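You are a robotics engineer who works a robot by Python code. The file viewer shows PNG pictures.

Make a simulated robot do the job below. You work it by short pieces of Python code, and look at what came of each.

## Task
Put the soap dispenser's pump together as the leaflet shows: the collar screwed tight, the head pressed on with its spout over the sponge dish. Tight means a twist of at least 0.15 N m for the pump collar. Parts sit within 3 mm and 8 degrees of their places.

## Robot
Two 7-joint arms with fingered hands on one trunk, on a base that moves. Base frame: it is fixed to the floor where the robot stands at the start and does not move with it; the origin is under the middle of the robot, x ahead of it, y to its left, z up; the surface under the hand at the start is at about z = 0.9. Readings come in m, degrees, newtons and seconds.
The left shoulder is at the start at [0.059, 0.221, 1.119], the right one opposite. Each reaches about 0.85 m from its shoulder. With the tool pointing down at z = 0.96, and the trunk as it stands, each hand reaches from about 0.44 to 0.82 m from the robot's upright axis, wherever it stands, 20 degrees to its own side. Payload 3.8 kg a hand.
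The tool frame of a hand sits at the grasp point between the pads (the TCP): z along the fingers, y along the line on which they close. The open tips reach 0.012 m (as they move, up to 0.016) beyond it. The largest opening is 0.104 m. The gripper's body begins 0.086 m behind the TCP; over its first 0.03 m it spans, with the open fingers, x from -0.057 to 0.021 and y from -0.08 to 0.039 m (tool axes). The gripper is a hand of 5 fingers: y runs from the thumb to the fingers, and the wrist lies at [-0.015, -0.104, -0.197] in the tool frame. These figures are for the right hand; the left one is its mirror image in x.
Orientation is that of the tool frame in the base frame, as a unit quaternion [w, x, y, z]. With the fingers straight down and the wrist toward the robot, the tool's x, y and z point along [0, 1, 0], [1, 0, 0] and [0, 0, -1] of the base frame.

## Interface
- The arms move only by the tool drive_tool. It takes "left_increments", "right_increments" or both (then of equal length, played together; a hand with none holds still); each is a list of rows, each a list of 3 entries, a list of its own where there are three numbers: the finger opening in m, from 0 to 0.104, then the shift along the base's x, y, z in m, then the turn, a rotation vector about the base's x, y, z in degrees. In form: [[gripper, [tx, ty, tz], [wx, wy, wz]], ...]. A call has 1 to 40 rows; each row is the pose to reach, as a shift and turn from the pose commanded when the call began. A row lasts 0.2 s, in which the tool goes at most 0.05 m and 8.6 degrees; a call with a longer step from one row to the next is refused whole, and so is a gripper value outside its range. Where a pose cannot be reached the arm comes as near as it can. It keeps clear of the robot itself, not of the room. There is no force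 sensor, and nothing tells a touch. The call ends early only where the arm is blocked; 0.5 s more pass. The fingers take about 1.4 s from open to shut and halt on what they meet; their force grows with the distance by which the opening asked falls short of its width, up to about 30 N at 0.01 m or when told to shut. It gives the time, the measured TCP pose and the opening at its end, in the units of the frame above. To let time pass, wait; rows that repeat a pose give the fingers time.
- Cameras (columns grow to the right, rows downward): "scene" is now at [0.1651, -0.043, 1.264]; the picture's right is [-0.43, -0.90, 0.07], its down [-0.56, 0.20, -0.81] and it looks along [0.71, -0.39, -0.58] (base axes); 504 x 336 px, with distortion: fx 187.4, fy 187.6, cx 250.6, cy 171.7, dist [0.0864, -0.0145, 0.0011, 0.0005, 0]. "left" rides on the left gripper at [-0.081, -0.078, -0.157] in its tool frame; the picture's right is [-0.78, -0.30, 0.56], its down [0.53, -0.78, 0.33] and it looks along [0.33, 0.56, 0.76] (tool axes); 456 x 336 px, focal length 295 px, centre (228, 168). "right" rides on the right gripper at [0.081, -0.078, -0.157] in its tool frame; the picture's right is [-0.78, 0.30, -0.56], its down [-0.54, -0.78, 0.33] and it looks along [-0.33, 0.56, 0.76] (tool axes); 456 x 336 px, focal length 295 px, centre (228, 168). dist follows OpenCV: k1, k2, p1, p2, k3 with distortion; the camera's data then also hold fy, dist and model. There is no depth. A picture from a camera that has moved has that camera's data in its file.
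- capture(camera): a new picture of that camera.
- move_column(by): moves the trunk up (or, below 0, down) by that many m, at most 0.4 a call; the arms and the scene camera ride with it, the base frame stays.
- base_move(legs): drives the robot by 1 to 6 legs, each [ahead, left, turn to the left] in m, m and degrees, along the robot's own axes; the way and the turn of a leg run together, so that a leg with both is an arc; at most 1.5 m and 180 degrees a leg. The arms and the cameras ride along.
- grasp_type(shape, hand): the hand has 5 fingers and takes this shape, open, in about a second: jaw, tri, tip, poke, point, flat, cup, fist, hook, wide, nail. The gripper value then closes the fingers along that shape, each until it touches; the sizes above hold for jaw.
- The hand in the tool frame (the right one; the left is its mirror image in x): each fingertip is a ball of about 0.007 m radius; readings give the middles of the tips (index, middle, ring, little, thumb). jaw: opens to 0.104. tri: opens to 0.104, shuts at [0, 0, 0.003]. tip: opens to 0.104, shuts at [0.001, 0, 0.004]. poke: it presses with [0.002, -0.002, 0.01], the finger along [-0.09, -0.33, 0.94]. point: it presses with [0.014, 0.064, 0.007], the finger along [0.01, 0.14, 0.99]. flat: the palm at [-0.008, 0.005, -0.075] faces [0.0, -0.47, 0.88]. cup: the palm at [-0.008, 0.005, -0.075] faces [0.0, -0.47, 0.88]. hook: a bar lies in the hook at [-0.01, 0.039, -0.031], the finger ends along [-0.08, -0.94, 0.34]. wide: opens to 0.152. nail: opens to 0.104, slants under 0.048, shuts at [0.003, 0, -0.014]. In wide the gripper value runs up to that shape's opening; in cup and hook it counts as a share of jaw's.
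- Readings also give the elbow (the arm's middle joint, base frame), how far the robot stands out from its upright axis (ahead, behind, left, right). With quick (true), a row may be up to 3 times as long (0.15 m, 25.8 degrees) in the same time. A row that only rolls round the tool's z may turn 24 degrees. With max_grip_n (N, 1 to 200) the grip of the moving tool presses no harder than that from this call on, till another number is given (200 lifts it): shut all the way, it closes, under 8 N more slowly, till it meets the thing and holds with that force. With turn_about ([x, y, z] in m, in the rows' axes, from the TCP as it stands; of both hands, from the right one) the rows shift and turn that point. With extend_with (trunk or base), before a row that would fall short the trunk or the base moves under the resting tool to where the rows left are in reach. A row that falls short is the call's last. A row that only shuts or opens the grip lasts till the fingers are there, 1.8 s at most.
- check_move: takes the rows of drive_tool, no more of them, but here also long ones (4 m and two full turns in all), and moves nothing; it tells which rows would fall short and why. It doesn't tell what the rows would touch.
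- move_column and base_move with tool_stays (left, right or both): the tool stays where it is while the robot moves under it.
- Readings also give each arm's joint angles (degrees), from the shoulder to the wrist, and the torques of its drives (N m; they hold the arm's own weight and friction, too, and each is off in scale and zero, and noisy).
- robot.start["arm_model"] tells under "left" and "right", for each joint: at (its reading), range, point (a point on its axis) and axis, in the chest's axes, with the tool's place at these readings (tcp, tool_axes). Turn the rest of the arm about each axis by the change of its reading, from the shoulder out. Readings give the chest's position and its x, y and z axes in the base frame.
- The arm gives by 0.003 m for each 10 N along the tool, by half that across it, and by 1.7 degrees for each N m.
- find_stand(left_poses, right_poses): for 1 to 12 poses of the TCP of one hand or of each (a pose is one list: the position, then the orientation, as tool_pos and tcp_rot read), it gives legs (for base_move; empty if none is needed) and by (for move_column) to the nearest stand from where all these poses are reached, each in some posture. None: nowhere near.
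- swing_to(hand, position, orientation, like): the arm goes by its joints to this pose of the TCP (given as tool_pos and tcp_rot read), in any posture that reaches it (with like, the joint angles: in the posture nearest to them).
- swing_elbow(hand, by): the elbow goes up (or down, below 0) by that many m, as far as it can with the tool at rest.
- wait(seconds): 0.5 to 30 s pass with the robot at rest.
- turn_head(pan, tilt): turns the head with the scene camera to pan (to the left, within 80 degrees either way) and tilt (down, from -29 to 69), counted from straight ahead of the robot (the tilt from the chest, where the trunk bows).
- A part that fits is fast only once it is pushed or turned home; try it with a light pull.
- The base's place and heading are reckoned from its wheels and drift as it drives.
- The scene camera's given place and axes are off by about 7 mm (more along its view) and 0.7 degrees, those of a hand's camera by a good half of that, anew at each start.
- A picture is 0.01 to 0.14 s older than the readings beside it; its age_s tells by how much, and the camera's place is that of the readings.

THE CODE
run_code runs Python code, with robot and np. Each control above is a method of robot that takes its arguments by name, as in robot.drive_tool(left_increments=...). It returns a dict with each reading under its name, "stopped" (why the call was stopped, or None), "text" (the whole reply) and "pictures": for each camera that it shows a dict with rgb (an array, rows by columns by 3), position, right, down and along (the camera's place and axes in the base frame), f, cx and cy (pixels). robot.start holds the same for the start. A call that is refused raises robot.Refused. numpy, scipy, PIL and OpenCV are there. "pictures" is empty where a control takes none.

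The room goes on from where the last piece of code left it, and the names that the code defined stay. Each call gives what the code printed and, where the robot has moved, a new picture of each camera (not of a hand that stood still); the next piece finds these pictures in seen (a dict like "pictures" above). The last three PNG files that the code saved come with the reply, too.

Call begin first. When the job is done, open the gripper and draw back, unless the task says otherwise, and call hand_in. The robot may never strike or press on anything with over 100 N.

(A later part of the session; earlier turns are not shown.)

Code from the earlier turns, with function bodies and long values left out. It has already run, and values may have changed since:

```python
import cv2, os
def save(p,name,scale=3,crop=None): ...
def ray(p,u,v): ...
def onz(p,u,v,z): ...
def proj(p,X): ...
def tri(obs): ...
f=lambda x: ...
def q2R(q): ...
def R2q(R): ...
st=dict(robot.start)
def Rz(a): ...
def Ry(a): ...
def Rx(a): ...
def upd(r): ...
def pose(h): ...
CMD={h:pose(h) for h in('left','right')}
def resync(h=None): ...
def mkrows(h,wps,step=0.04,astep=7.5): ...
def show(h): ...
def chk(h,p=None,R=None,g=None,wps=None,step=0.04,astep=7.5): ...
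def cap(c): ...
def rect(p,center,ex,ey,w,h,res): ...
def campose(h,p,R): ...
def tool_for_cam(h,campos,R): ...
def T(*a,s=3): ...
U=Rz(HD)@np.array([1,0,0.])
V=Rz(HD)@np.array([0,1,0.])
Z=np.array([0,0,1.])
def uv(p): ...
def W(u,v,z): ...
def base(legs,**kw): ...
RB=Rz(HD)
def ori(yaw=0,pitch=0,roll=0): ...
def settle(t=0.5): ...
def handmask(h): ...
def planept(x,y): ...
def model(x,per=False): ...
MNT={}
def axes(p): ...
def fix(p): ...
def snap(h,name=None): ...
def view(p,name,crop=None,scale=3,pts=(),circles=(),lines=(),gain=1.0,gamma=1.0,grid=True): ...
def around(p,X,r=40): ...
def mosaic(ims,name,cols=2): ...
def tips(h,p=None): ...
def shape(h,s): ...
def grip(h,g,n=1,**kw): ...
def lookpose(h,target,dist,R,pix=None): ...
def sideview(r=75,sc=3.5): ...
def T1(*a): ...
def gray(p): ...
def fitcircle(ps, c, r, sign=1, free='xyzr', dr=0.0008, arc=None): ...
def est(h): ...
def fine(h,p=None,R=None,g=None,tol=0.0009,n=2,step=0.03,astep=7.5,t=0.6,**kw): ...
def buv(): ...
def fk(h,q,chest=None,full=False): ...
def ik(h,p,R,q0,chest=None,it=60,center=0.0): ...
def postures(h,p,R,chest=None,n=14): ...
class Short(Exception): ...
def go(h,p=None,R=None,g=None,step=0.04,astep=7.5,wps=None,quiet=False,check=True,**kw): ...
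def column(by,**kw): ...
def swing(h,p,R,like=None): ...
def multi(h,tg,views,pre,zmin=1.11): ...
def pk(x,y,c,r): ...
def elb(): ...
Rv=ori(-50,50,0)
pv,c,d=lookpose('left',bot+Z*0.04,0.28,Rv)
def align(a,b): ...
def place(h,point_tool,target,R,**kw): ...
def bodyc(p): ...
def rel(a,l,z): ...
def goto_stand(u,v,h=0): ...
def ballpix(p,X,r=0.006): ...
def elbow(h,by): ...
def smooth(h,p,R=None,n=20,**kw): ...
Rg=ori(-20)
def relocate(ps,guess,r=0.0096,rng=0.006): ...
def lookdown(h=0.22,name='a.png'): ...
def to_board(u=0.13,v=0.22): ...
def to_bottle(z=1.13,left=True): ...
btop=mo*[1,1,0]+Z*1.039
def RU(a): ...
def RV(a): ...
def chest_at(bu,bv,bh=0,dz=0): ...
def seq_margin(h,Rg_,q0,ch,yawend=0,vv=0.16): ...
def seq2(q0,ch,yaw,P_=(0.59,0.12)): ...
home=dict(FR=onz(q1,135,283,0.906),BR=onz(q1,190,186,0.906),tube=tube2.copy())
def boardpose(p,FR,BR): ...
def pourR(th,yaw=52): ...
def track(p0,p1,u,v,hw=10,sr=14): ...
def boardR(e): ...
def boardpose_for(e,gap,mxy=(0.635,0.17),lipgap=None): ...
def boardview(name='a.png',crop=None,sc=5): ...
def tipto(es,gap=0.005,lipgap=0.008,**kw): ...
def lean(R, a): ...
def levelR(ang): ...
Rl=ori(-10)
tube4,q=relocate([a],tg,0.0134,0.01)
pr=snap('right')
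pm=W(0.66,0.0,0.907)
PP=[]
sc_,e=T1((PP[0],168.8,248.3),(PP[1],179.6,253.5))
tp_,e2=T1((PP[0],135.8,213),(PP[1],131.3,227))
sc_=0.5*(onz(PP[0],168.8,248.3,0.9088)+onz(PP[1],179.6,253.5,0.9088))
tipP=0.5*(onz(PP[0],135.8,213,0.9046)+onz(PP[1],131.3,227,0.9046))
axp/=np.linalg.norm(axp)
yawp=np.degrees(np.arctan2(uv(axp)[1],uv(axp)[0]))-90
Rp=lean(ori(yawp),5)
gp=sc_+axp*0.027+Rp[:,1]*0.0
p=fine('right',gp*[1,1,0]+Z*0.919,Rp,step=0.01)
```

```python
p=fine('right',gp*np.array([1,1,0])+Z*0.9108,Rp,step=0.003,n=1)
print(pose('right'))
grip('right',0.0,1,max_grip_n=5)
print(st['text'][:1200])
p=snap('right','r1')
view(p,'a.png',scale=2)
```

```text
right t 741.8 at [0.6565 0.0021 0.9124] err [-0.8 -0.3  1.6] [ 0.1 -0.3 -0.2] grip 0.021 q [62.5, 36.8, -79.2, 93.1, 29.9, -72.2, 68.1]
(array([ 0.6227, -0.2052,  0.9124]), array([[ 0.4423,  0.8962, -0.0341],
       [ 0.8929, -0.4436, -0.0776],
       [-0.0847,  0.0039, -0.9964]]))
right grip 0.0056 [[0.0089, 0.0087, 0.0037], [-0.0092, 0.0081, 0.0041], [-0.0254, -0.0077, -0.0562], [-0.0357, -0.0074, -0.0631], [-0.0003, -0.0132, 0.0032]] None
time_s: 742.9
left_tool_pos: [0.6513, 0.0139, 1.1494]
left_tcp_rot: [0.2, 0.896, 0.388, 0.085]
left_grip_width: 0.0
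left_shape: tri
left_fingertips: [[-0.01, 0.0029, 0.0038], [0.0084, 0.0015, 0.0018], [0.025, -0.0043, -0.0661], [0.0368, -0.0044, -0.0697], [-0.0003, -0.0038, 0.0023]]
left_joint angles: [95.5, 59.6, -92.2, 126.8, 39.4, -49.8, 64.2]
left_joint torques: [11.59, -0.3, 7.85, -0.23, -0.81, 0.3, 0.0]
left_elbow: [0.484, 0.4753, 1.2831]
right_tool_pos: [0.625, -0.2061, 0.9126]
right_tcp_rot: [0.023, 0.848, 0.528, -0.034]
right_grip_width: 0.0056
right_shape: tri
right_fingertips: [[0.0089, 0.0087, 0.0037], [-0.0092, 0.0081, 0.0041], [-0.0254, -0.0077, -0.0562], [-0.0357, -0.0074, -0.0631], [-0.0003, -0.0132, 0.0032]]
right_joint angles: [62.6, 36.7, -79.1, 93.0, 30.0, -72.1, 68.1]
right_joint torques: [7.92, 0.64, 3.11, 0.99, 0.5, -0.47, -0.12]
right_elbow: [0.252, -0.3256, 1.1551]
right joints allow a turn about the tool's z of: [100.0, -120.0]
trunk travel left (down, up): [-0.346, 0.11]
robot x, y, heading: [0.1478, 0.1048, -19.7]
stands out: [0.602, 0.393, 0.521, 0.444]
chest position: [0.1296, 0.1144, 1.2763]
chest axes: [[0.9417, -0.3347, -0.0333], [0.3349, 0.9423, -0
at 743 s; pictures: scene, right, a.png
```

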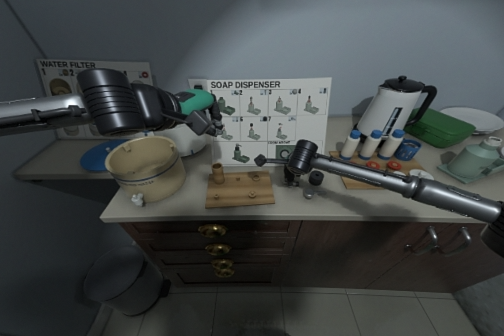

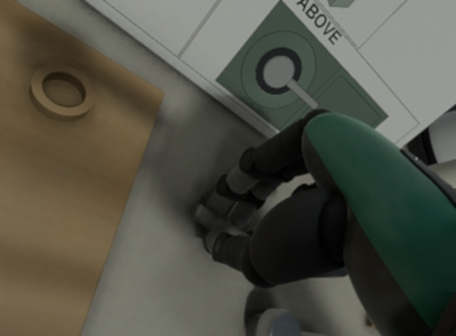

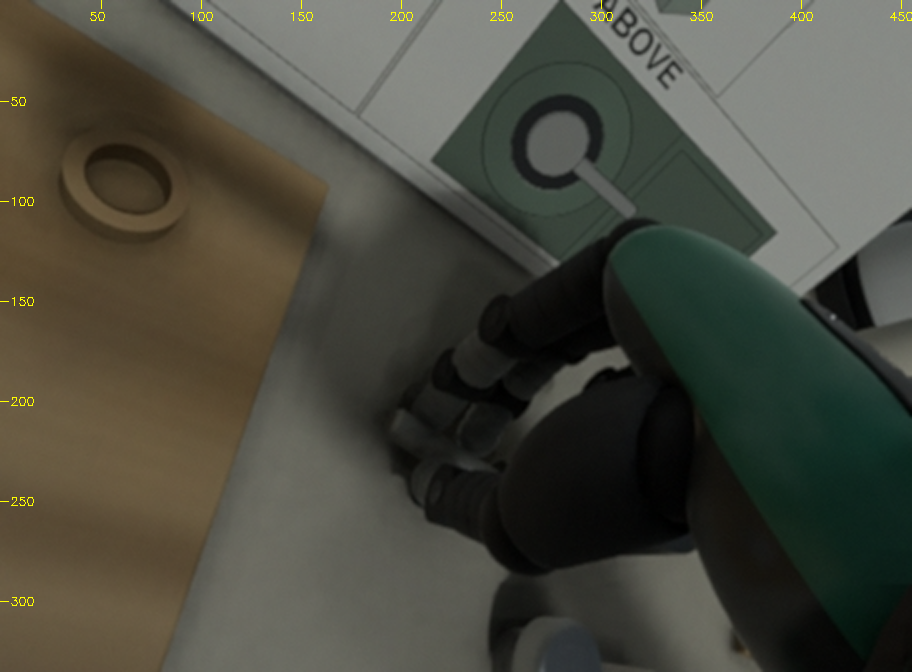

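```python
p0,R0=CMD['right'] if isinstance(CMD['right'],tuple) else (None,None)
p0,R0=CMD['right']
go('right',p0+Z*0.01,R0,step=0.003)
go('right',p0+Z*0.05,R0,step=0.008)
settle(0.6)
p=snap('right','r2')
print(st['right_grip_width'],st['right_fingertips'])
view(p,'a.png',crop=(150,150,310,290),scale=5,gamma=0.6)
s=snap('scene','s2')
view(s,'b.png',crop=(240,120,350,220),scale=7,gamma=0.7)
```

```text
right t 744.1 pos [ 0.6232 -0.2057  0.9189] err mm [-1.3 -0.5 -1.9] rot err [ 0.1  0.3 -0.1] grip 0.0038 q [63.0, 36.8, -78.7, 93.6, 30.8, -73.3, 67.5]
right t 745.5 pos [ 0.6229 -0.2032  0.9579] err mm [-1.6  2.  -2.9] rot err [ 0.1  0.3 -0.1] grip 0.0041 q [65.5, 37.7, -76.2, 96.7, 33.8, -77.6, 65.6]
0.0041 [[0.0089, 0.0087, 0.0037], [-0.0089, 0.0073, 0.0038], [-0.0251, -0.0055, -0.0643], [-0.0371, -0.0068, -0.0687], [0.0008, -0.0118, 0.0031]]
at 746 s; pictures: scene, right, a.png, b.png
```

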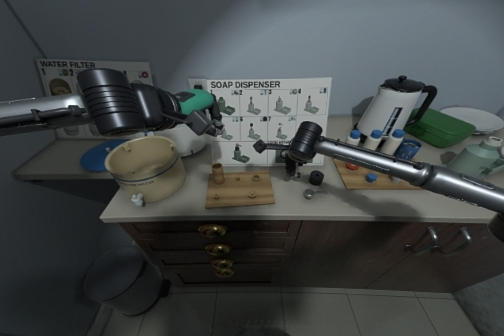

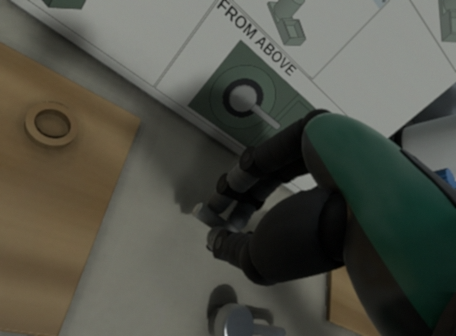

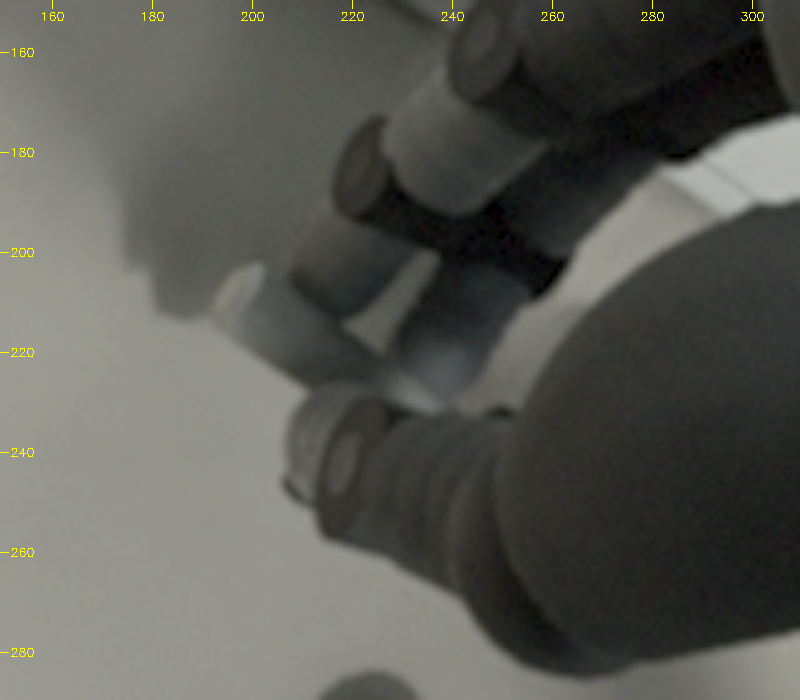

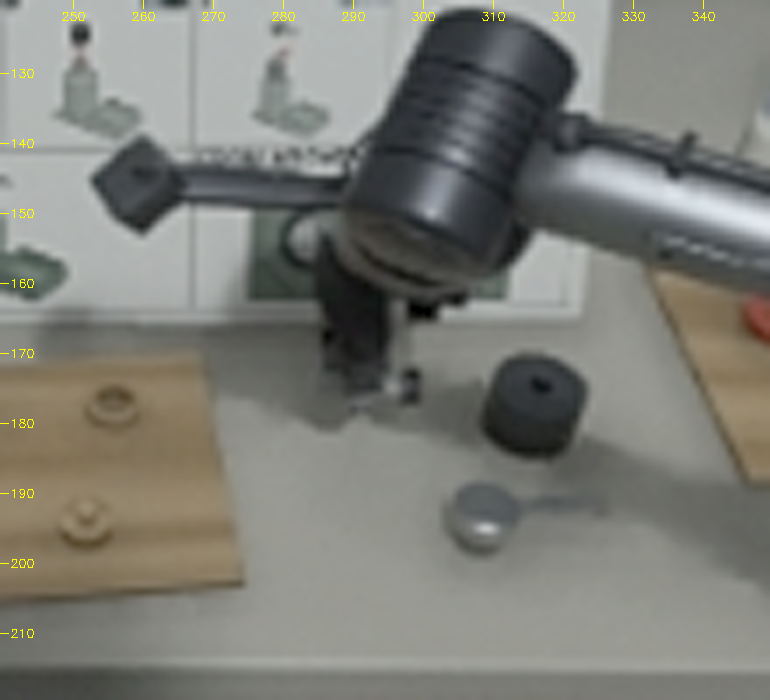

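```python
pr,Rr=pose('right')
print(uv(pr), uv(pose('left')[0]))
for Rl in (ori(-25,25),ori(-40,30),ori(-50,40),ori(-60,45)):
    for d in (0.25,0.3):
        pl=lookpose('left',pr,d,Rl,pix=(330,110))
        pl=pl[0] if isinstance(pl,tuple) else pl
        cam=pl+Rl@np.array([-0.081,-0.078,-0.157])
        print(np.round(uv(pl),3),round(pl[2],3),'cam',np.round(uv(cam),3),round(cam[2],3),chk('left',pl,Rl))
l=snap('left','l0')
view(l,'a.png',scale=2,gamma=0.7,pts=[pr])
```

```text
[0.6553 0.0035 0.9577] [0.614  0.2185 1.1493]
[0.676 0.119 0.989] 0.989 cam [0.521 0.162 1.095] 1.095 every row is in reach
[0.649 0.15  1.016] 1.016 cam [0.493 0.194 1.122] 1.122 every row is in reach
[0.703 0.111 0.986] 0.986 cam [0.558 0.199 1.078] 1.078 every row is in reach
[0.683 0.15  1.01 ] 1.01 cam [0.538 0.238 1.102] 1.102 every row is in reach
[0.718 0.104 0.98 ] 0.98 cam [0.582 0.227 1.041] 1.041 every row is in reach
[0.703 0.149 0.997] 0.997 cam [0.567 0.271 1.058] 1.058 every row is in reach
[0.734 0.094 0.977] 0.977 cam [0.618 0.242 1.022] 1.022 every row is in reach
[0.726 0.141 0.99 ] 0.99 cam [0.611 0.289 1.035] 1.035 every row is in reach
at 746 s; pictures: scene, a.png
```

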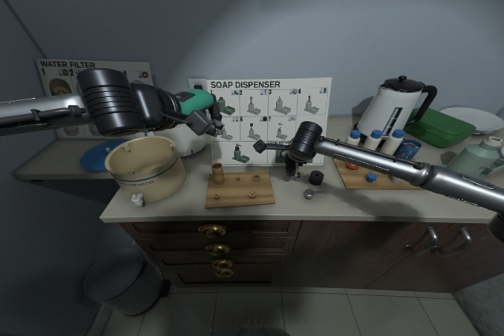

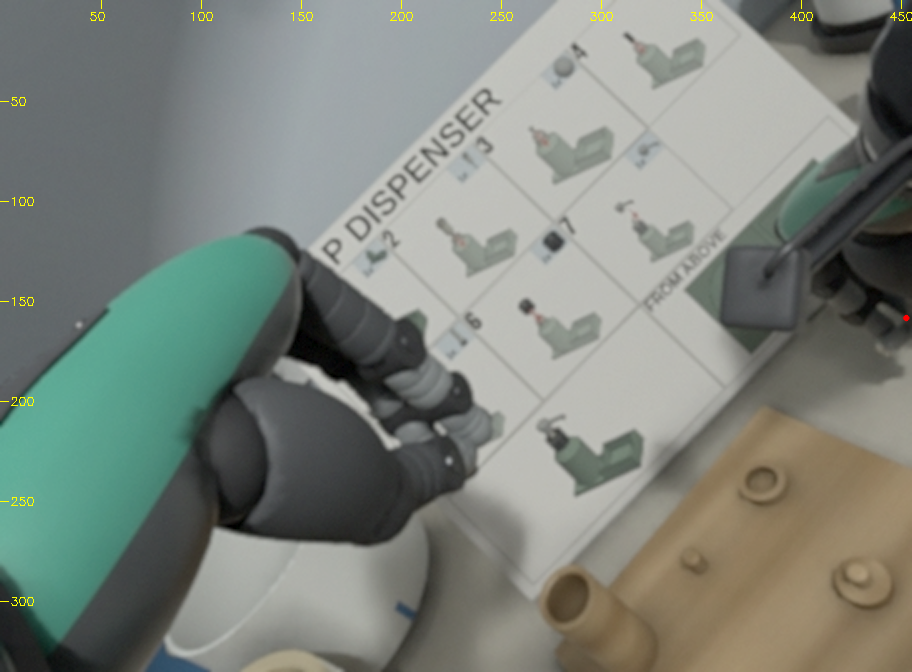

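```python
Rl=ori(-40,28); pl=W(0.65,0.215,1.05)
for nm,o in (('lcam',pl+Rl@np.array([-0.081,-0.078,-0.157])),('lwrist',pl+Rl@np.array([0.015,-0.104,-0.197])),('rcam',pr+Rr@np.array([0.081,-0.078,-0.157]))):
    print(nm,np.round(uv(o),3))
go('left',pl,Rl,step=0.03)
settle(0.6)
l=snap('left','l1')
print(proj(l,pr))
view(l,'a.png',crop=around(l,pr,45),scale=9,gamma=0.65)
```

```text
lcam [0.507 0.301 1.148]
lwrist [0.574 0.376 1.185]
rcam [0.592 0.108 1.107]
left t 747.8 pos [0.6851 0.0023 1.0496] err mm [ 0.5  3.5 -0.4] rot err [-0.   0.2  0.1] grip 0.0 q [83.0, 55.3, -93.2, 98.8, 121.5, -23.5, -51.7]
[321.4336 107.5467]
at 748 s; pictures: scene, left, a.png
```

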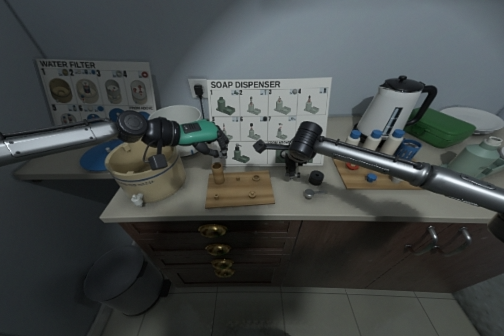

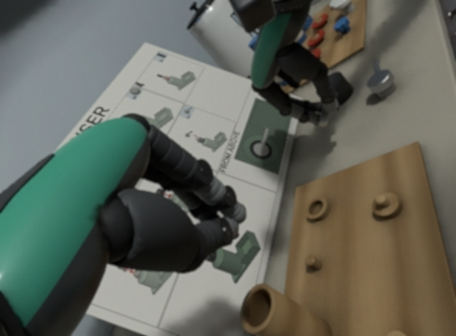

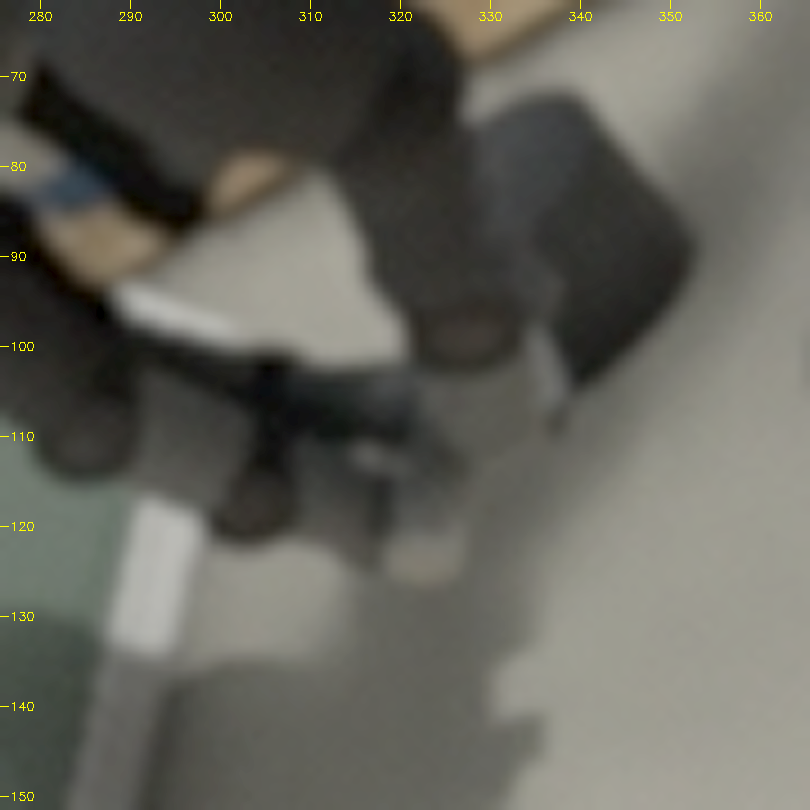

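```python
r=snap('right','r3')
X=T1((l,322.5,123.5),(r,197.3,208))
X=X[0] if isinstance(X,tuple) else X
pr,Rr=pose('right')
print(Rr.T@(X-pr))
tp=tips('right')
view(l,'a.png',crop=around(l,pr,30),scale=12,gamma=0.65,pts=list(tp)+[X])
view(r,'b.png',crop=around(r,pr,40),scale=10,gamma=0.6,pts=list(tp)+[X])
print(st['right_fingertips'],st['right_grip_width'])
```

```text
[0.0178 0.0006 0.0088]
[[0.0089, 0.0087, 0.0037], [-0.0089, 0.0073, 0.0038], [-0.0251, -0.0055, -0.0643], [-0.0371, -0.0068, -0.0687], [0.0008, -0.0118, 0.0031]] 0.0041
at 748 s; pictures: a.png, b.png
```

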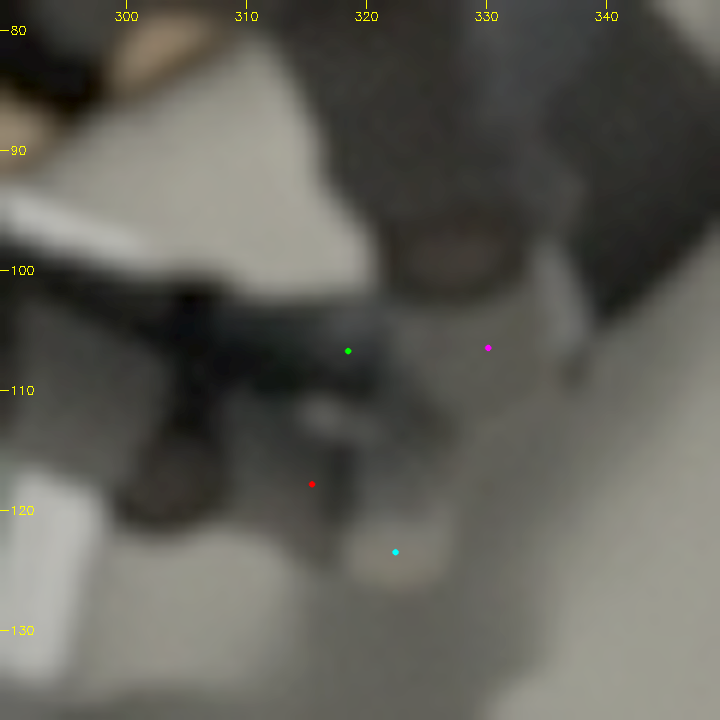

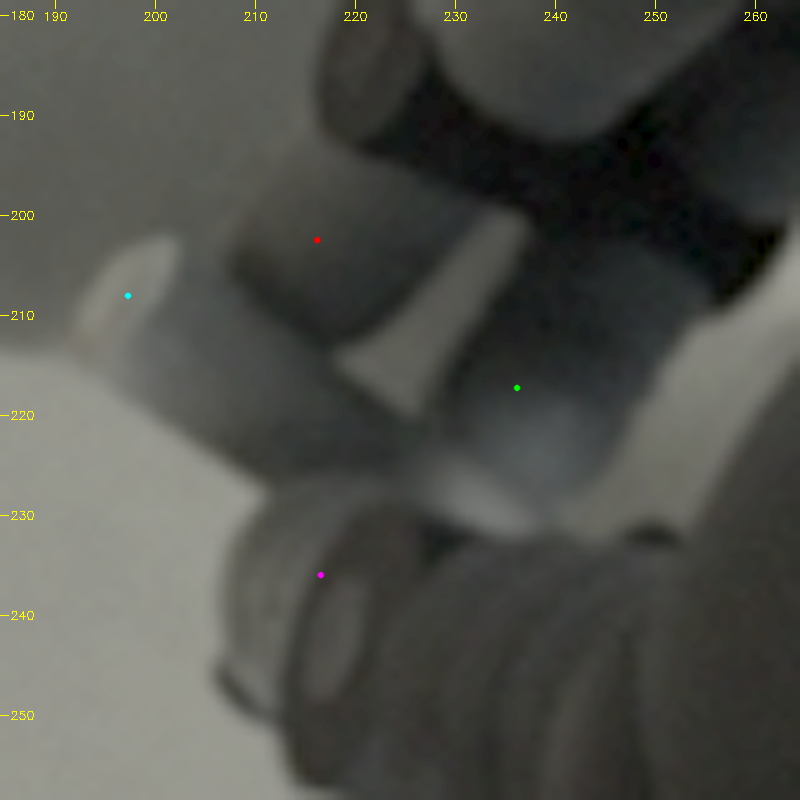

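```python
p0,R0=CMD['right']
go('right',p0-Z*0.035,R0,step=0.008)
for i in range(4):
    settle(5)
    r=snap('right','rw%d'%i)
    print(st['time_s'],st['right_grip_width'],st['right_fingertips'][0],st['right_fingertips'][1],st['right_fingertips'][4])
    view(r,'w%d.png'%i,crop=(180,185,260,255),scale=6,gamma=0.6)
from PIL import Image
mosaic([Image.open('w%d.png'%i) for i in range(4)],'a.png') 
```

```text
right t 749.9 pos [ 0.6249 -0.2031  0.924 ] err mm [ 0.4  2.1 -1.8] rot err [ 0.1  0.3 -0.1] grip 0.0041 q [63.8, 36.8, -78.9, 93.7, 31.5, -73.7, 67.4]
754.9 0.0042 [0.0089, 0.0087, 0.0037] [-0.0089, 0.0073, 0.0038] [0.0007, -0.0115, 0.0034]
759.9 0.0046 [0.0088, 0.0097, 0.0038] [-0.009, 0.0071, 0.0033] [0.0007, -0.0115, 0.0034]
764.9 0.0046 [0.0088, 0.0097, 0.0038] [-0.009, 0.0071, 0.0033] [0.0007, -0.0115, 0.0034]
769.9 0.0053 [0.0088, 0.0097, 0.0038] [-0.0092, 0.0065, 0.0039] [0.0007, -0.0115, 0.0034]
Traceback (most recent call last):
  File "code128", line 9, in <module>
    mosaic([Image.open('w%d.png'%i) for i in range(4)],'a.png')
    ~~~~~~^^^^^^^^^^^^^^^^^^^^^^^^^^^^^^^^^^^^^^^^^^^^^^^^^^^^^
  File "code25", line 49, in mosaic
    h=max(i.shape[0] for i in ims);w=max(i.shape[1] for i in ims);rows=(len(ims)+cols-1)//cols
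  File "code25", line 49, in <genexpr>
    h=max(i.shape[0] for i in ims);w=max(i.shape[1] for i in ims);rows=(len(ims)+cols-1)//cols
          ^^^^^^^
AttributeError: 'PngImageFile' object has no attribute 'shape'. Did you mean: 'save'?
at 770 s; pictures: scene, right, w1.png, w2.png, w3.png
```

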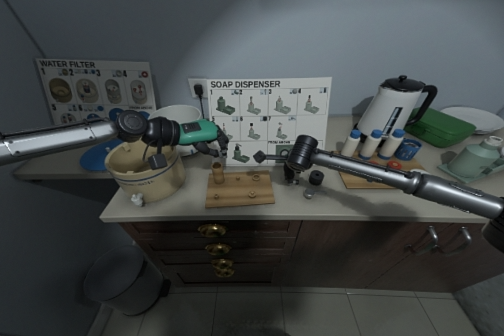

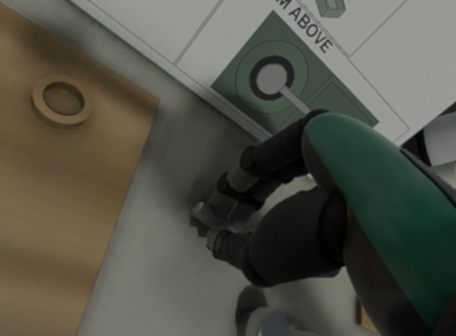

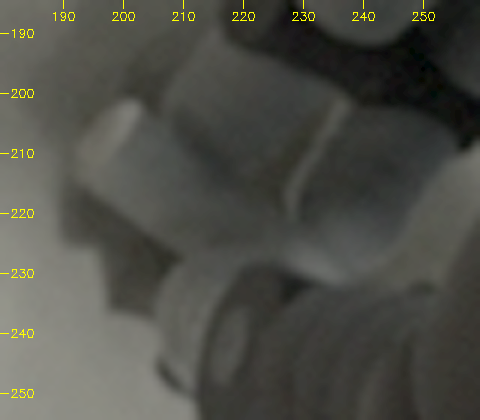

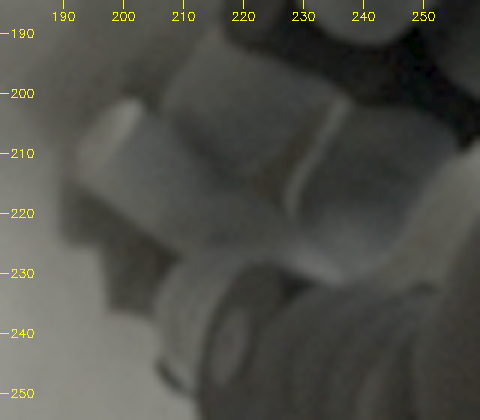

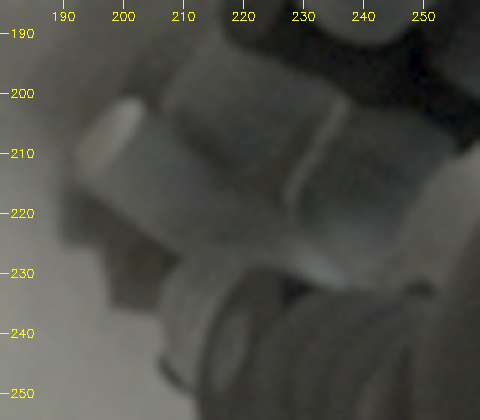

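```python
R0=np.array([[0,1,0],[1,0,0],[0,0,-1.]])
print(np.abs(lean(ori(-7.65),5)-Rp).max(),np.abs(ori(-20)-Rg).max(),np.abs(ori(-50,50)-Rv).max())
print(CMD['left'])
print(uv(pv),uv(btop))
go('left',W(0.614,0.2185,1.15),ori(-25,25),step=0.03,astep=6)
smooth('right',CMD['right'][0]*[1,1,0]+Z*1.05,None,n=12)
print(uv(rel(0.48,0.12,1.19)),uv(rel(0.51,-0.24,1.13)))
```

```text
4.444683352161638e-05 0.0 0.0
(array([ 0.6846, -0.0012,  1.05  ]), array([[ 0.9861,  0.0416,  0.1607],
       [ 0.1051, -0.9058, -0.4106],
       [ 0.1285,  0.4218, -0.8976]]))
[ 0.6874 -0.4508  1.084 ] [ 0.6925 -0.5736  1.039 ]
left t 772.5 pos [0.649  0.0157 1.1513] err mm [-2.6  2.2  1.3] rot err [-0.1 -0.1  0.1] grip 0.0 q [99.2, 59.5, -95.6, 127.0, 40.1, -49.0, 65.3]
right t 775.2 pos [ 0.6215 -0.2059  1.0462] err mm [-3.  -0.7 -3.8] rot err [ 0.1  0.2 -0.1] grip 0.0053 q [73.5, 39.3, -72.3, 100.8, 42.1, -85.7, 62.0]
[0.5898 0.2551 1.19  ] [ 0.6116 -0.1055  1.13  ]
at 775 s; pictures: scene, right, left
```

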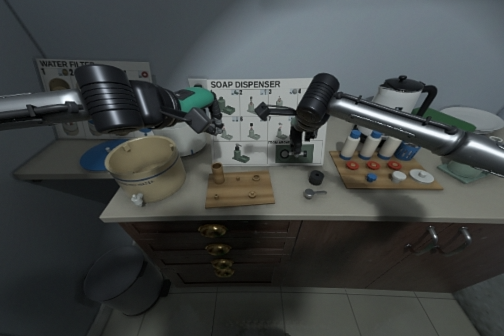

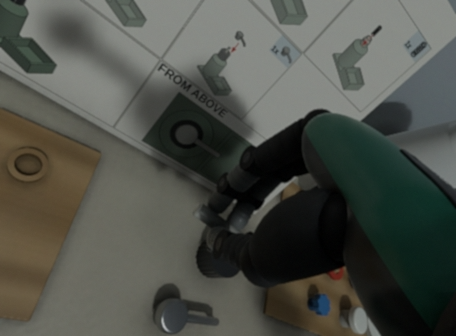

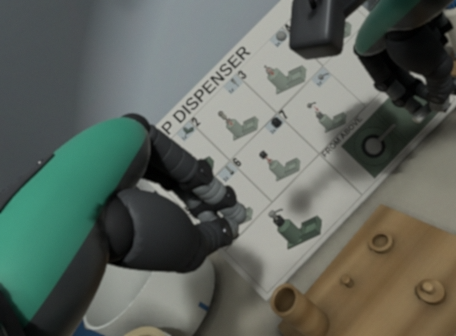

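```python
go('left',rel(0.48,0.12,1.19),ori(-30,35,0),quiet=True)
to_bottle(left=False)
elb(); print(st['right_grip_width'],st['right_joint angles'],st['left_joint angles'])
print(uv(pose('right')[0]),uv(pose('left')[0]))
```

```text
base [0.06, -0.2944, -19.8] [0.555, 0.388, 0.559, 0.534]
[  0.1499  -0.2604 -19.8   ]
right elbow [ 0.3296 -0.7224  1.2393] shelf dist 0.285
0.0051 [75.7, 58.9, -62.7, 113.7, 52.8, -91.7, 65.7] [98.5, 75.2, -93.2, 135.9, 36.0, -36.8, 62.3]
[ 0.6526 -0.5171  1.1267] [ 0.63   -0.1557  1.1908]
at 785 s; pictures: scene, right, left
```

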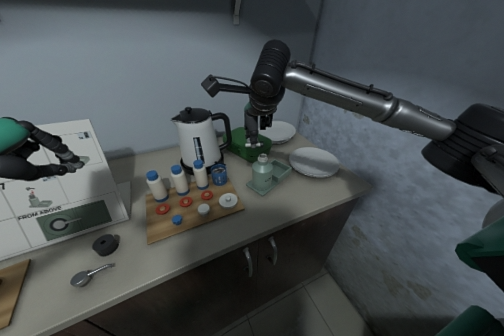

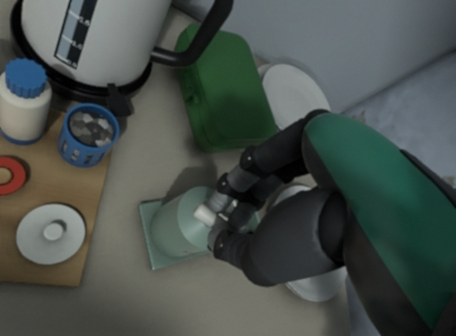

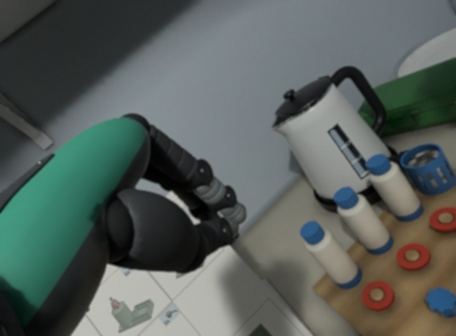

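```python
Rt=ori(-15,-8,12);pt=btop+Z*0.22-Rt@MNT['right'][0];print(uv(pt))
smooth('right',pt,Rt,n=10)
go('left',wps=[(pv+Z*0.06-U*0.03+V*0.05,Rv,None),(pv+V*0.02,Rv,None)],quiet=True)
settle(0.8)
r=snap('right','rA');l=snap('left','lA')
c,q=relocate([r,l],btop);print(uv(c),q)
a=view(r,None,around(r,btop,28),10,gamma=0.6,circles=[(c,0.0096),(c,0.0125)])
b=view(l,None,around(l,btop,28),10,gamma=0.6,circles=[(c,0.0096),(c,0.0125)])
mosaic([a,b],'a.png')
```

```text
[ 0.7313 -0.6317  1.08  ]
right t 787.3 pos [ 0.4941 -0.8269  1.0801] err mm [-0.4  3.3  0.1] rot err [ 0.1 -0.1 -0.1] grip 0.0054 q [69.7, 59.2, -57.1, 80.9, 70.1, -70.9, 35.9]
[ 0.6916 -0.5772  1.039 ] 0.573
at 790 s; pictures: scene, right, left, a.png
```

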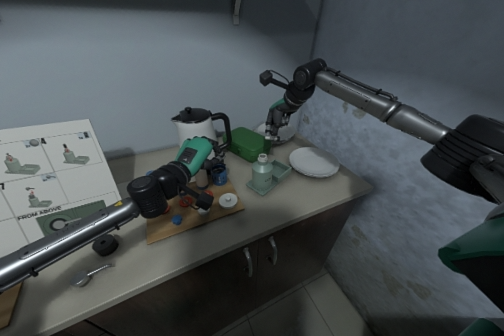

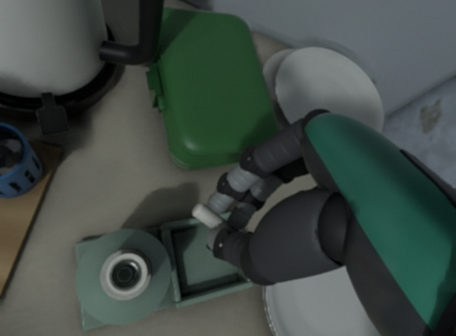

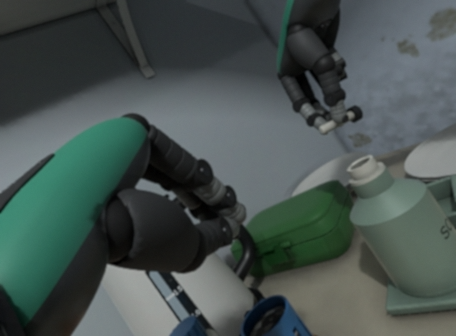

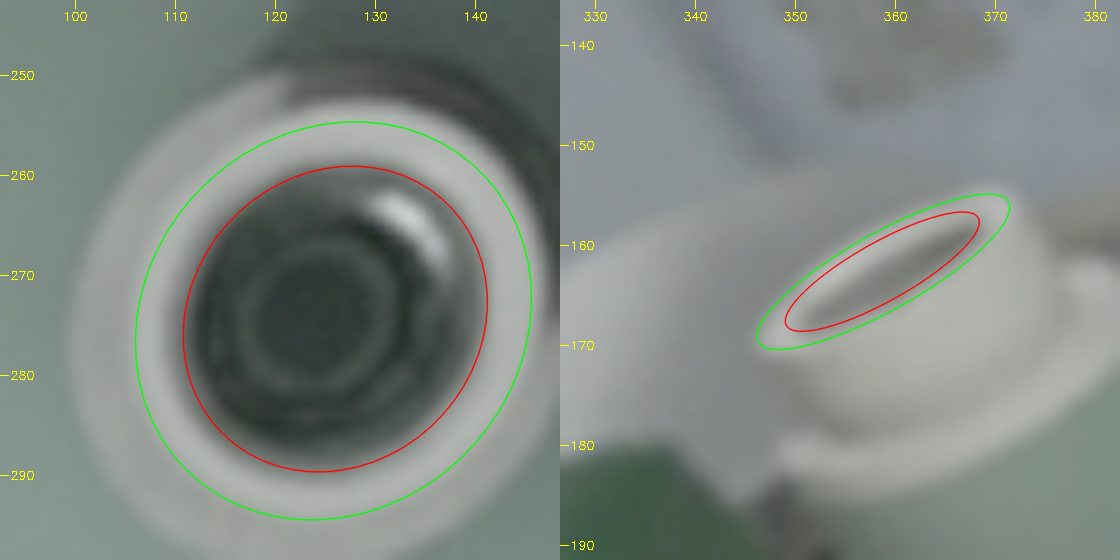

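```python
btop=c; rA=r
Rh=lean(ori(-45),-90); ph=btop+Z*0.085
print(np.round(RB.T@Rh,2))
print(chk('right',ph,Rh))
for o in postures('right',ph,Rh)[:3]: print(np.round(o[0]),round(o[1],2),uv(o[2]))
for o in postures('right',btop+Z*0.02,Rh)[:3]: print(np.round(o[0]),round(o[1],2),uv(o[2]))
print(uv(st['right_elbow']), uv(l['position']), uv(pose('left')[0]))
```

```text
[[ 0.    0.71  0.71]
 [ 0.   -0.71  0.71]
 [ 1.    0.   -0.  ]]
every row is in reach
[ 20.  82. -43. 114. 123.  28.  43.] 30.26 [ 0.1963 -0.7684  1.2237]
[  74.   84. -100.  114.  122.   33.   49.] 30.26 [ 0.2098 -0.77    1.2511]
[  -4.   26.   13.  114. -125.   24. -114.] 30.25 [ 0.1644 -0.6165  1.0129]
[  45.   78.  -77.  106.  -69.  -36. -125.] 37.94 [ 0.2221 -0.7622  1.2128]
[  21.   75.  -50.  106.  -71.  -31. -128.] 37.94 [ 0.2065 -0.7589  1.1891]
[  -8.   35.    4.  106. -112.    7. -122.] 37.94 [ 0.1492 -0.6494  1.0334]
[ 0.3245 -0.7219  1.2244] [ 0.5109 -0.3504  1.1236] [ 0.6875 -0.4284  1.0848]
at 790 s; pictures: scene
```

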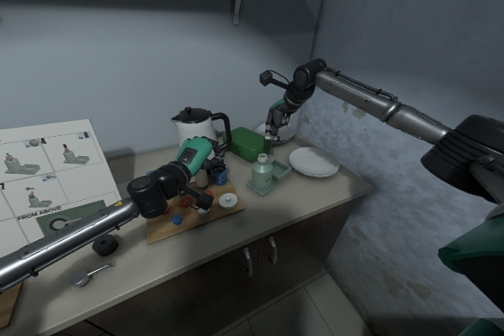

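```python
smooth('right',ph,lean(ori(-30),-40),n=14); elb()
smooth('right',ph,Rh,n=14); elb()
settle(0.8)
l=snap('left','lB'); r=snap('right','rB')
pr,Rr=pose('right')
view(l,'a.png',around(l,pr-Z*0.01,45),9,gamma=0.7,pts=[pr+Rr@np.array([-0.031,0,0.008]),pr+Rr@np.array([0.0178,0.0006,0.0088])])
```

```text
right t 793.6 pos [ 0.4746 -0.7633  1.1262] err mm [0.6 2.6 2.2] rot err [0.1 0.1 0.2] grip 0.005 q [55.0, 79.8, -50.9, 110.8, 66.9, -45.1, 77.9]
right elbow [ 0.2278 -0.7678  1.2447] shelf dist 0.174
right t 797.2 pos [ 0.474  -0.7643  1.1246] err mm [-0.   1.6  0.6] rot err [-0.1  0.1 -0. ] grip 0.0044 q [-8.2, 54.7, 0.3, 114.0, -12.7, -10.8, 156.1]
right elbow [ 0.1585 -0.7167  1.1032] shelf dist 0.157
at 798 s; pictures: scene, right, a.png
```

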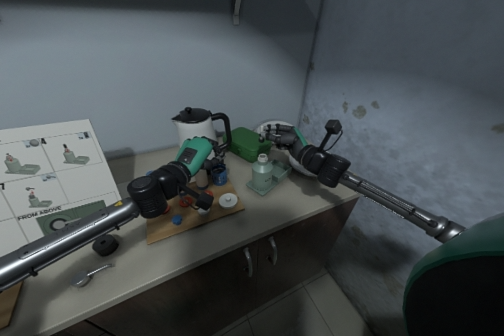

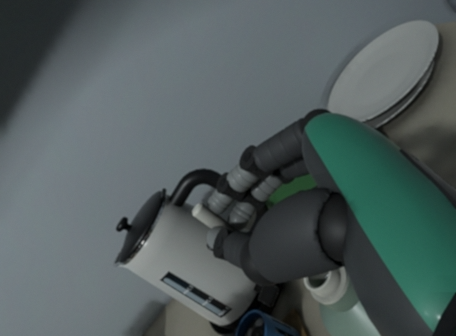

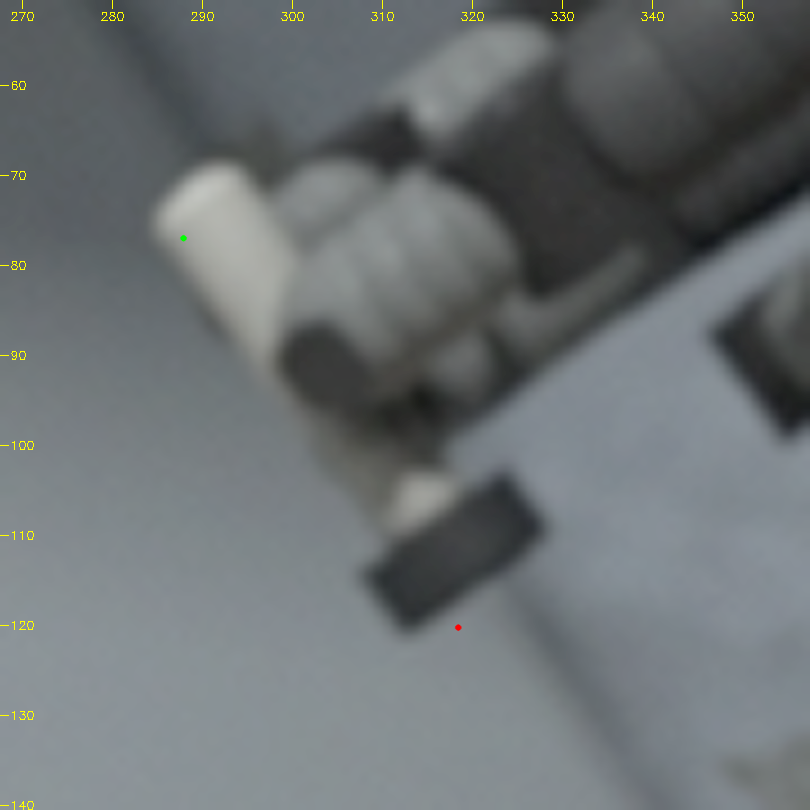

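```python
def lview(yaw,pitch,dist,pix,roll=0,tgt=None):
    tgt=btop+Z*0.02 if tgt is None else tgt
    Rl=ori(yaw,pitch,roll);p,cam,d=lookpose('left',tgt,dist,Rl,pix)
    dd=uv(cam)-uv(tgt)
    return p,Rl,cam,np.degrees(np.arctan2(dd[1],dd[0]))%360,np.degrees(np.arctan2(dd[2],np.hypot(*dd[:2])))
for a in [(-50,50,0.27,(340,150)),(-80,50,0.3,(320,130)),(-85,50,0.32,(300,120)),(-75,50,0.3,(300,120)),(-20,50,0.28,(340,150)),(-10,50,0.28,(360,170)),(-15,55,0.28,(360,170))]:
    p_,R_,cam,az,el=lview(*a)
    print(a,'tcp',uv(p_).round(3),'cam',uv(cam).round(3),'wrist',uv(p_+R_@np.array([0.015,-0.104,-0.197])).round(3),round(az),round(el),chk('left',p_,R_)[:60])
```

```text
(-50, 50, 0.27, (340, 150)) tcp [ 0.694 -0.455  1.078] cam [ 0.521 -0.377  1.119] wrist [ 0.566 -0.278  1.125] 130 13 every row is in reach
(-80, 50, 0.3, (320, 130)) tcp [ 0.744 -0.44   1.058] cam [ 0.633 -0.286  1.099] wrist [ 0.721 -0.223  1.105] 101 8 every row is in reach
(-85, 50, 0.32, (300, 120)) tcp [ 0.743 -0.425  1.041] cam [ 0.646 -0.261  1.082] wrist [ 0.739 -0.206  1.088] 98 4 every row is in reach
(-75, 50, 0.3, (300, 120)) tcp [ 0.722 -0.437  1.04 ] cam [ 0.598 -0.293  1.081] wrist [ 0.68  -0.223  1.087] 108 4 every row is in reach
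(-20, 50, 0.28, (340, 150)) tcp [ 0.623 -0.467  1.08 ] cam [ 0.434 -0.486  1.121] wrist [ 0.424 -0.378  1.127] 160 13 every row is in reach
(-10, 50, 0.28, (360, 170)) tcp [ 0.612 -0.477  1.103] cam [ 0.429 -0.529  1.144] wrist [ 0.4   -0.424  1.15 ] 170 18 every row is in reach
(-15, 55, 0.28, (360, 170)) tcp [ 0.618 -0.47   1.094] cam [ 0.428 -0.504  1.12 ] wrist [ 0.408 -0.398  1.122] 165 13 every row is in reach
at 798 s; pictures: scene
```

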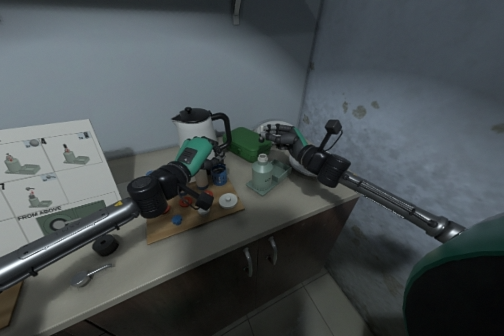

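```python
def onplane(p,u,v,P0,n):
    o,d=p['position'],ray(p,u,v)
    d=d[1] if isinstance(d,tuple) else d
    return o+d*((P0-o)@n)/(d@n)
tp,tR=r['tp'],r['tR']
sb=tR.T@(onplane(l,320.7,115.2,tp+tR[:,1]*-0.004,tR[:,1])-tp)
stp_=tR.T@(T1((l,289.5,72.5),(r,197.3,207.5))-tp)
print(sb,stp_,np.linalg.norm(sb-stp_))
place('right',sb,btop+Z*0.014,Rh,step=0.015); elb()
pA,RA,*_=lview(-80,50,0.3,(332,142))
pB,RB_,*_=lview(-20,50,0.28,(345,155))
print(uv(pA),uv(pB))
smooth('left',pA,RA,n=10);settle(0.8)
l1=snap('left','lC'); r=snap('right','rC')
view(l1,'a.png',around(l1,btop+Z*0.025,42),10,gamma=0.7,circles=[(btop,0.0096),(btop,0.0125)],pts=[r['tp']+r['tR']@sb,r['tp']+r['tR']@stp_])
```

```text
Traceback (most recent call last):
  File "code136", line 7, in <module>
    stp_=tR.T@(T1((l,289.5,72.5),(r,197.3,207.5))-tp)
               ~~~~~~~~~~~~~~~~~~~~~~~~~~~~~~~~~~^~~
ValueError: setting an array element with a sequence. The requested array has an inhomogeneous shape after 1 dimensions. The detected shape was (2,) + inhomogeneous part.
at 798 s; pictures: none, as the robot has not moved
```

```python
X=T1((l,289.5,72.5),(r,197.3,207.5));print(X)
stp_=tR.T@(X[0]-tp)
print(sb,stp_,np.linalg.norm(sb-stp_))
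assert -0.036<sb[0]<-0.024
place('right',sb,btop+Z*0.014,Rh,step=0.015); elb()
pA,RA,*_=lview(-80,50,0.3,(332,142))
pB,RB_,*_=lview(-20,50,0.28,(345,155))
print(uv(pA),uv(pB))
smooth('left',pA,RA,n=10);settle(0.8)
l1=snap('left','lC'); r=snap('right','rC')
view(l1,'a.png',around(l1,btop+Z*0.025,42),10,gamma=0.7,circles=[(btop,0.0096),(btop,0.0125)],pts=[r['tp']+r['tR']@sb,r['tp']+r['tR']@stp_])
```

```text
(array([ 0.4789, -0.762 ,  1.1443]), [0.0002, 0.0002])
[-0.029  -0.004   0.0051] [ 0.0189 -0.0003  0.0063] 0.04805391509399651
right t 801.9 at [ 0.6916 -0.5834  1.0804] err [ 0.8  0.3 -1.6] [ 0.   0.1 -0.1] grip 0.0048 q [-8.5, 46.8, 0.1, 108.0, -11.2, -4.2, 147.0]
right elbow [ 0.1539 -0.6922  1.0722] shelf dist 0.176
[ 0.7475 -0.4419  1.0741] [ 0.625  -0.466   1.0857]
left t 804.3 pos [ 0.5699 -0.6529  1.0747] err mm [0.1 2.3 0.6] rot err [-0.1  0.2 -0.2] grip 0.0 q [70.8, 5.5, -76.1, 42.6, -18.7, 42.5, 82.0]
at 805 s; pictures: scene, right, left, a.png
```

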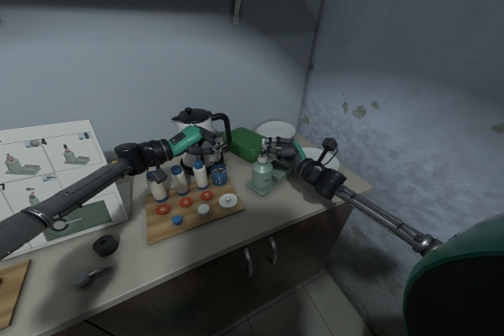

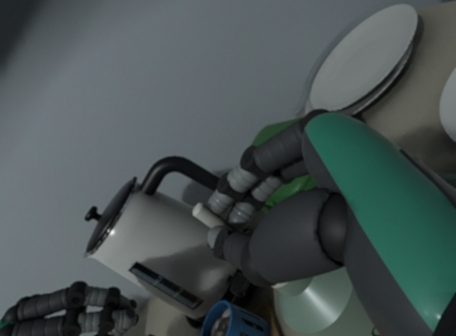

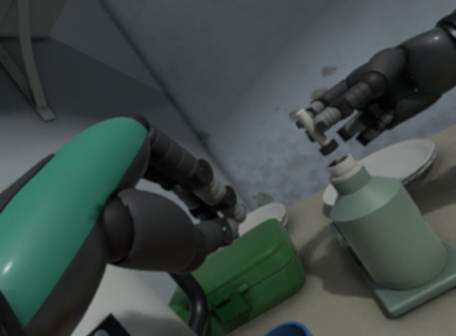

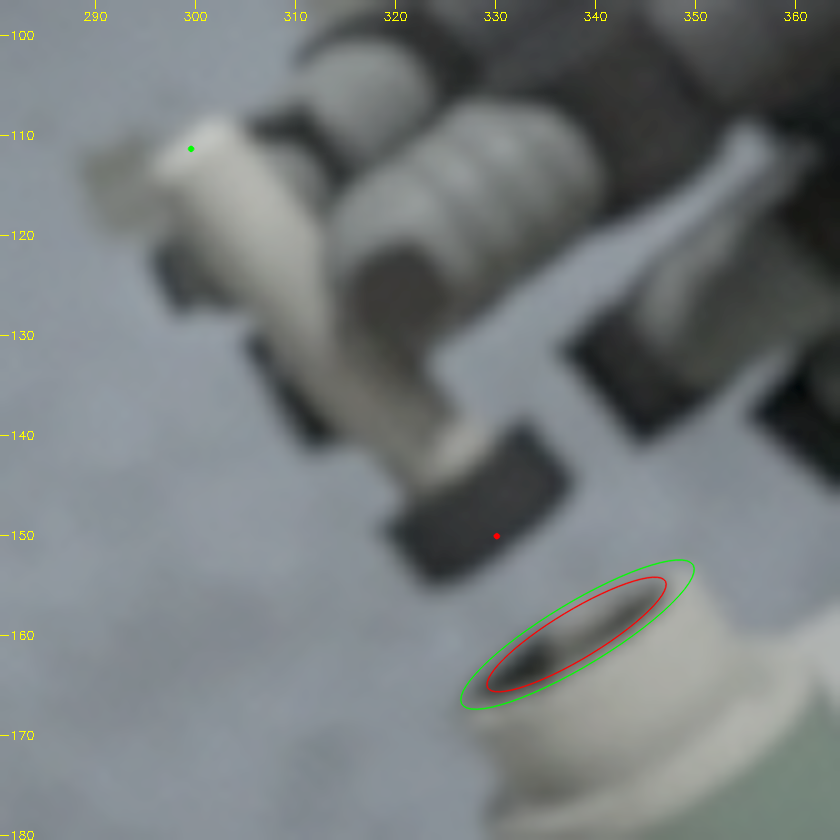

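```python
def rect(p,c,w=25,z0=-20,z1=70,s=10,gamma=0.7,marks=(),name=None,gain=1.0):
    d=(c-p['position'])*[1,1,0];d/=np.linalg.norm(d);e=np.cross(d,Z)
    xs=np.arange(-w,w,1/s)+0.5/s;zs=np.arange(z1,z0,-1/s)-0.5/s
    XX,ZZ=np.meshgrid(xs,zs);P=c+(XX[...,None]*e+ZZ[...,None]*Z)/1000
    u=proj(p,P.reshape(-1,3)).reshape(*XX.shape,2).astype(np.float32)
    im=cv2.remap(np.ascontiguousarray(p['rgb']),u[...,0],u[...,1],cv2.INTER_CUBIC)
    im=np.ascontiguousarray(np.clip(255*(im/255.*gain)**gamma,0,255).astype(np.uint8))
    stp=5 if s>=8 else 10
    for x in range(-w,w+1):
        if x%stp==0:
            X=int((x+w)*s);cv2.line(im,(X,0),(X,8),(255,255,0),1);cv2.putText(im,str(x),(X-8,20),0,0.35,(255,255,0),1)
    for z in range(z0,z1+1):
        if z%stp==0:
            Y=int((z1-z)*s);cv2.line(im,(0,Y),(8,Y),(255,255,0),1);cv2.putText(im,str(z),(10,Y+4),0,0.35,(255,255,0),1)
    for m in marks:
        X=int(round((m+w)*s))
        for y in range(0,im.shape[0],12): cv2.line(im,(X,y),(X,y+3),(255,0,0),1)
    if name: Image.fromarray(im).save(name)
    return im,e
smooth('left',pB,RB_,n=14);settle(0.8)
l2=snap('left','lD')
a,e1=rect(l1,btop,marks=(-9.6,0,9.6));b,e2=rect(l2,btop,marks=(-9.6,0,9.6))
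mosaic([a,b],'a.png');print(uv(e1),uv(e2))
```

```text
left t 808.7 pos [ 0.4467 -0.6383  1.0863] err mm [0.7 1.2 0.6] rot err [ 0.  -0.2 -0.1] grip 0.0 q [55.3, 5.2, -83.4, 100.6, -29.9, -72.6, 80.1]
[-0.98   -0.1989  0.    ] [-0.3326 -0.9431  0.    ]
at 810 s; pictures: scene, left, a.png
```

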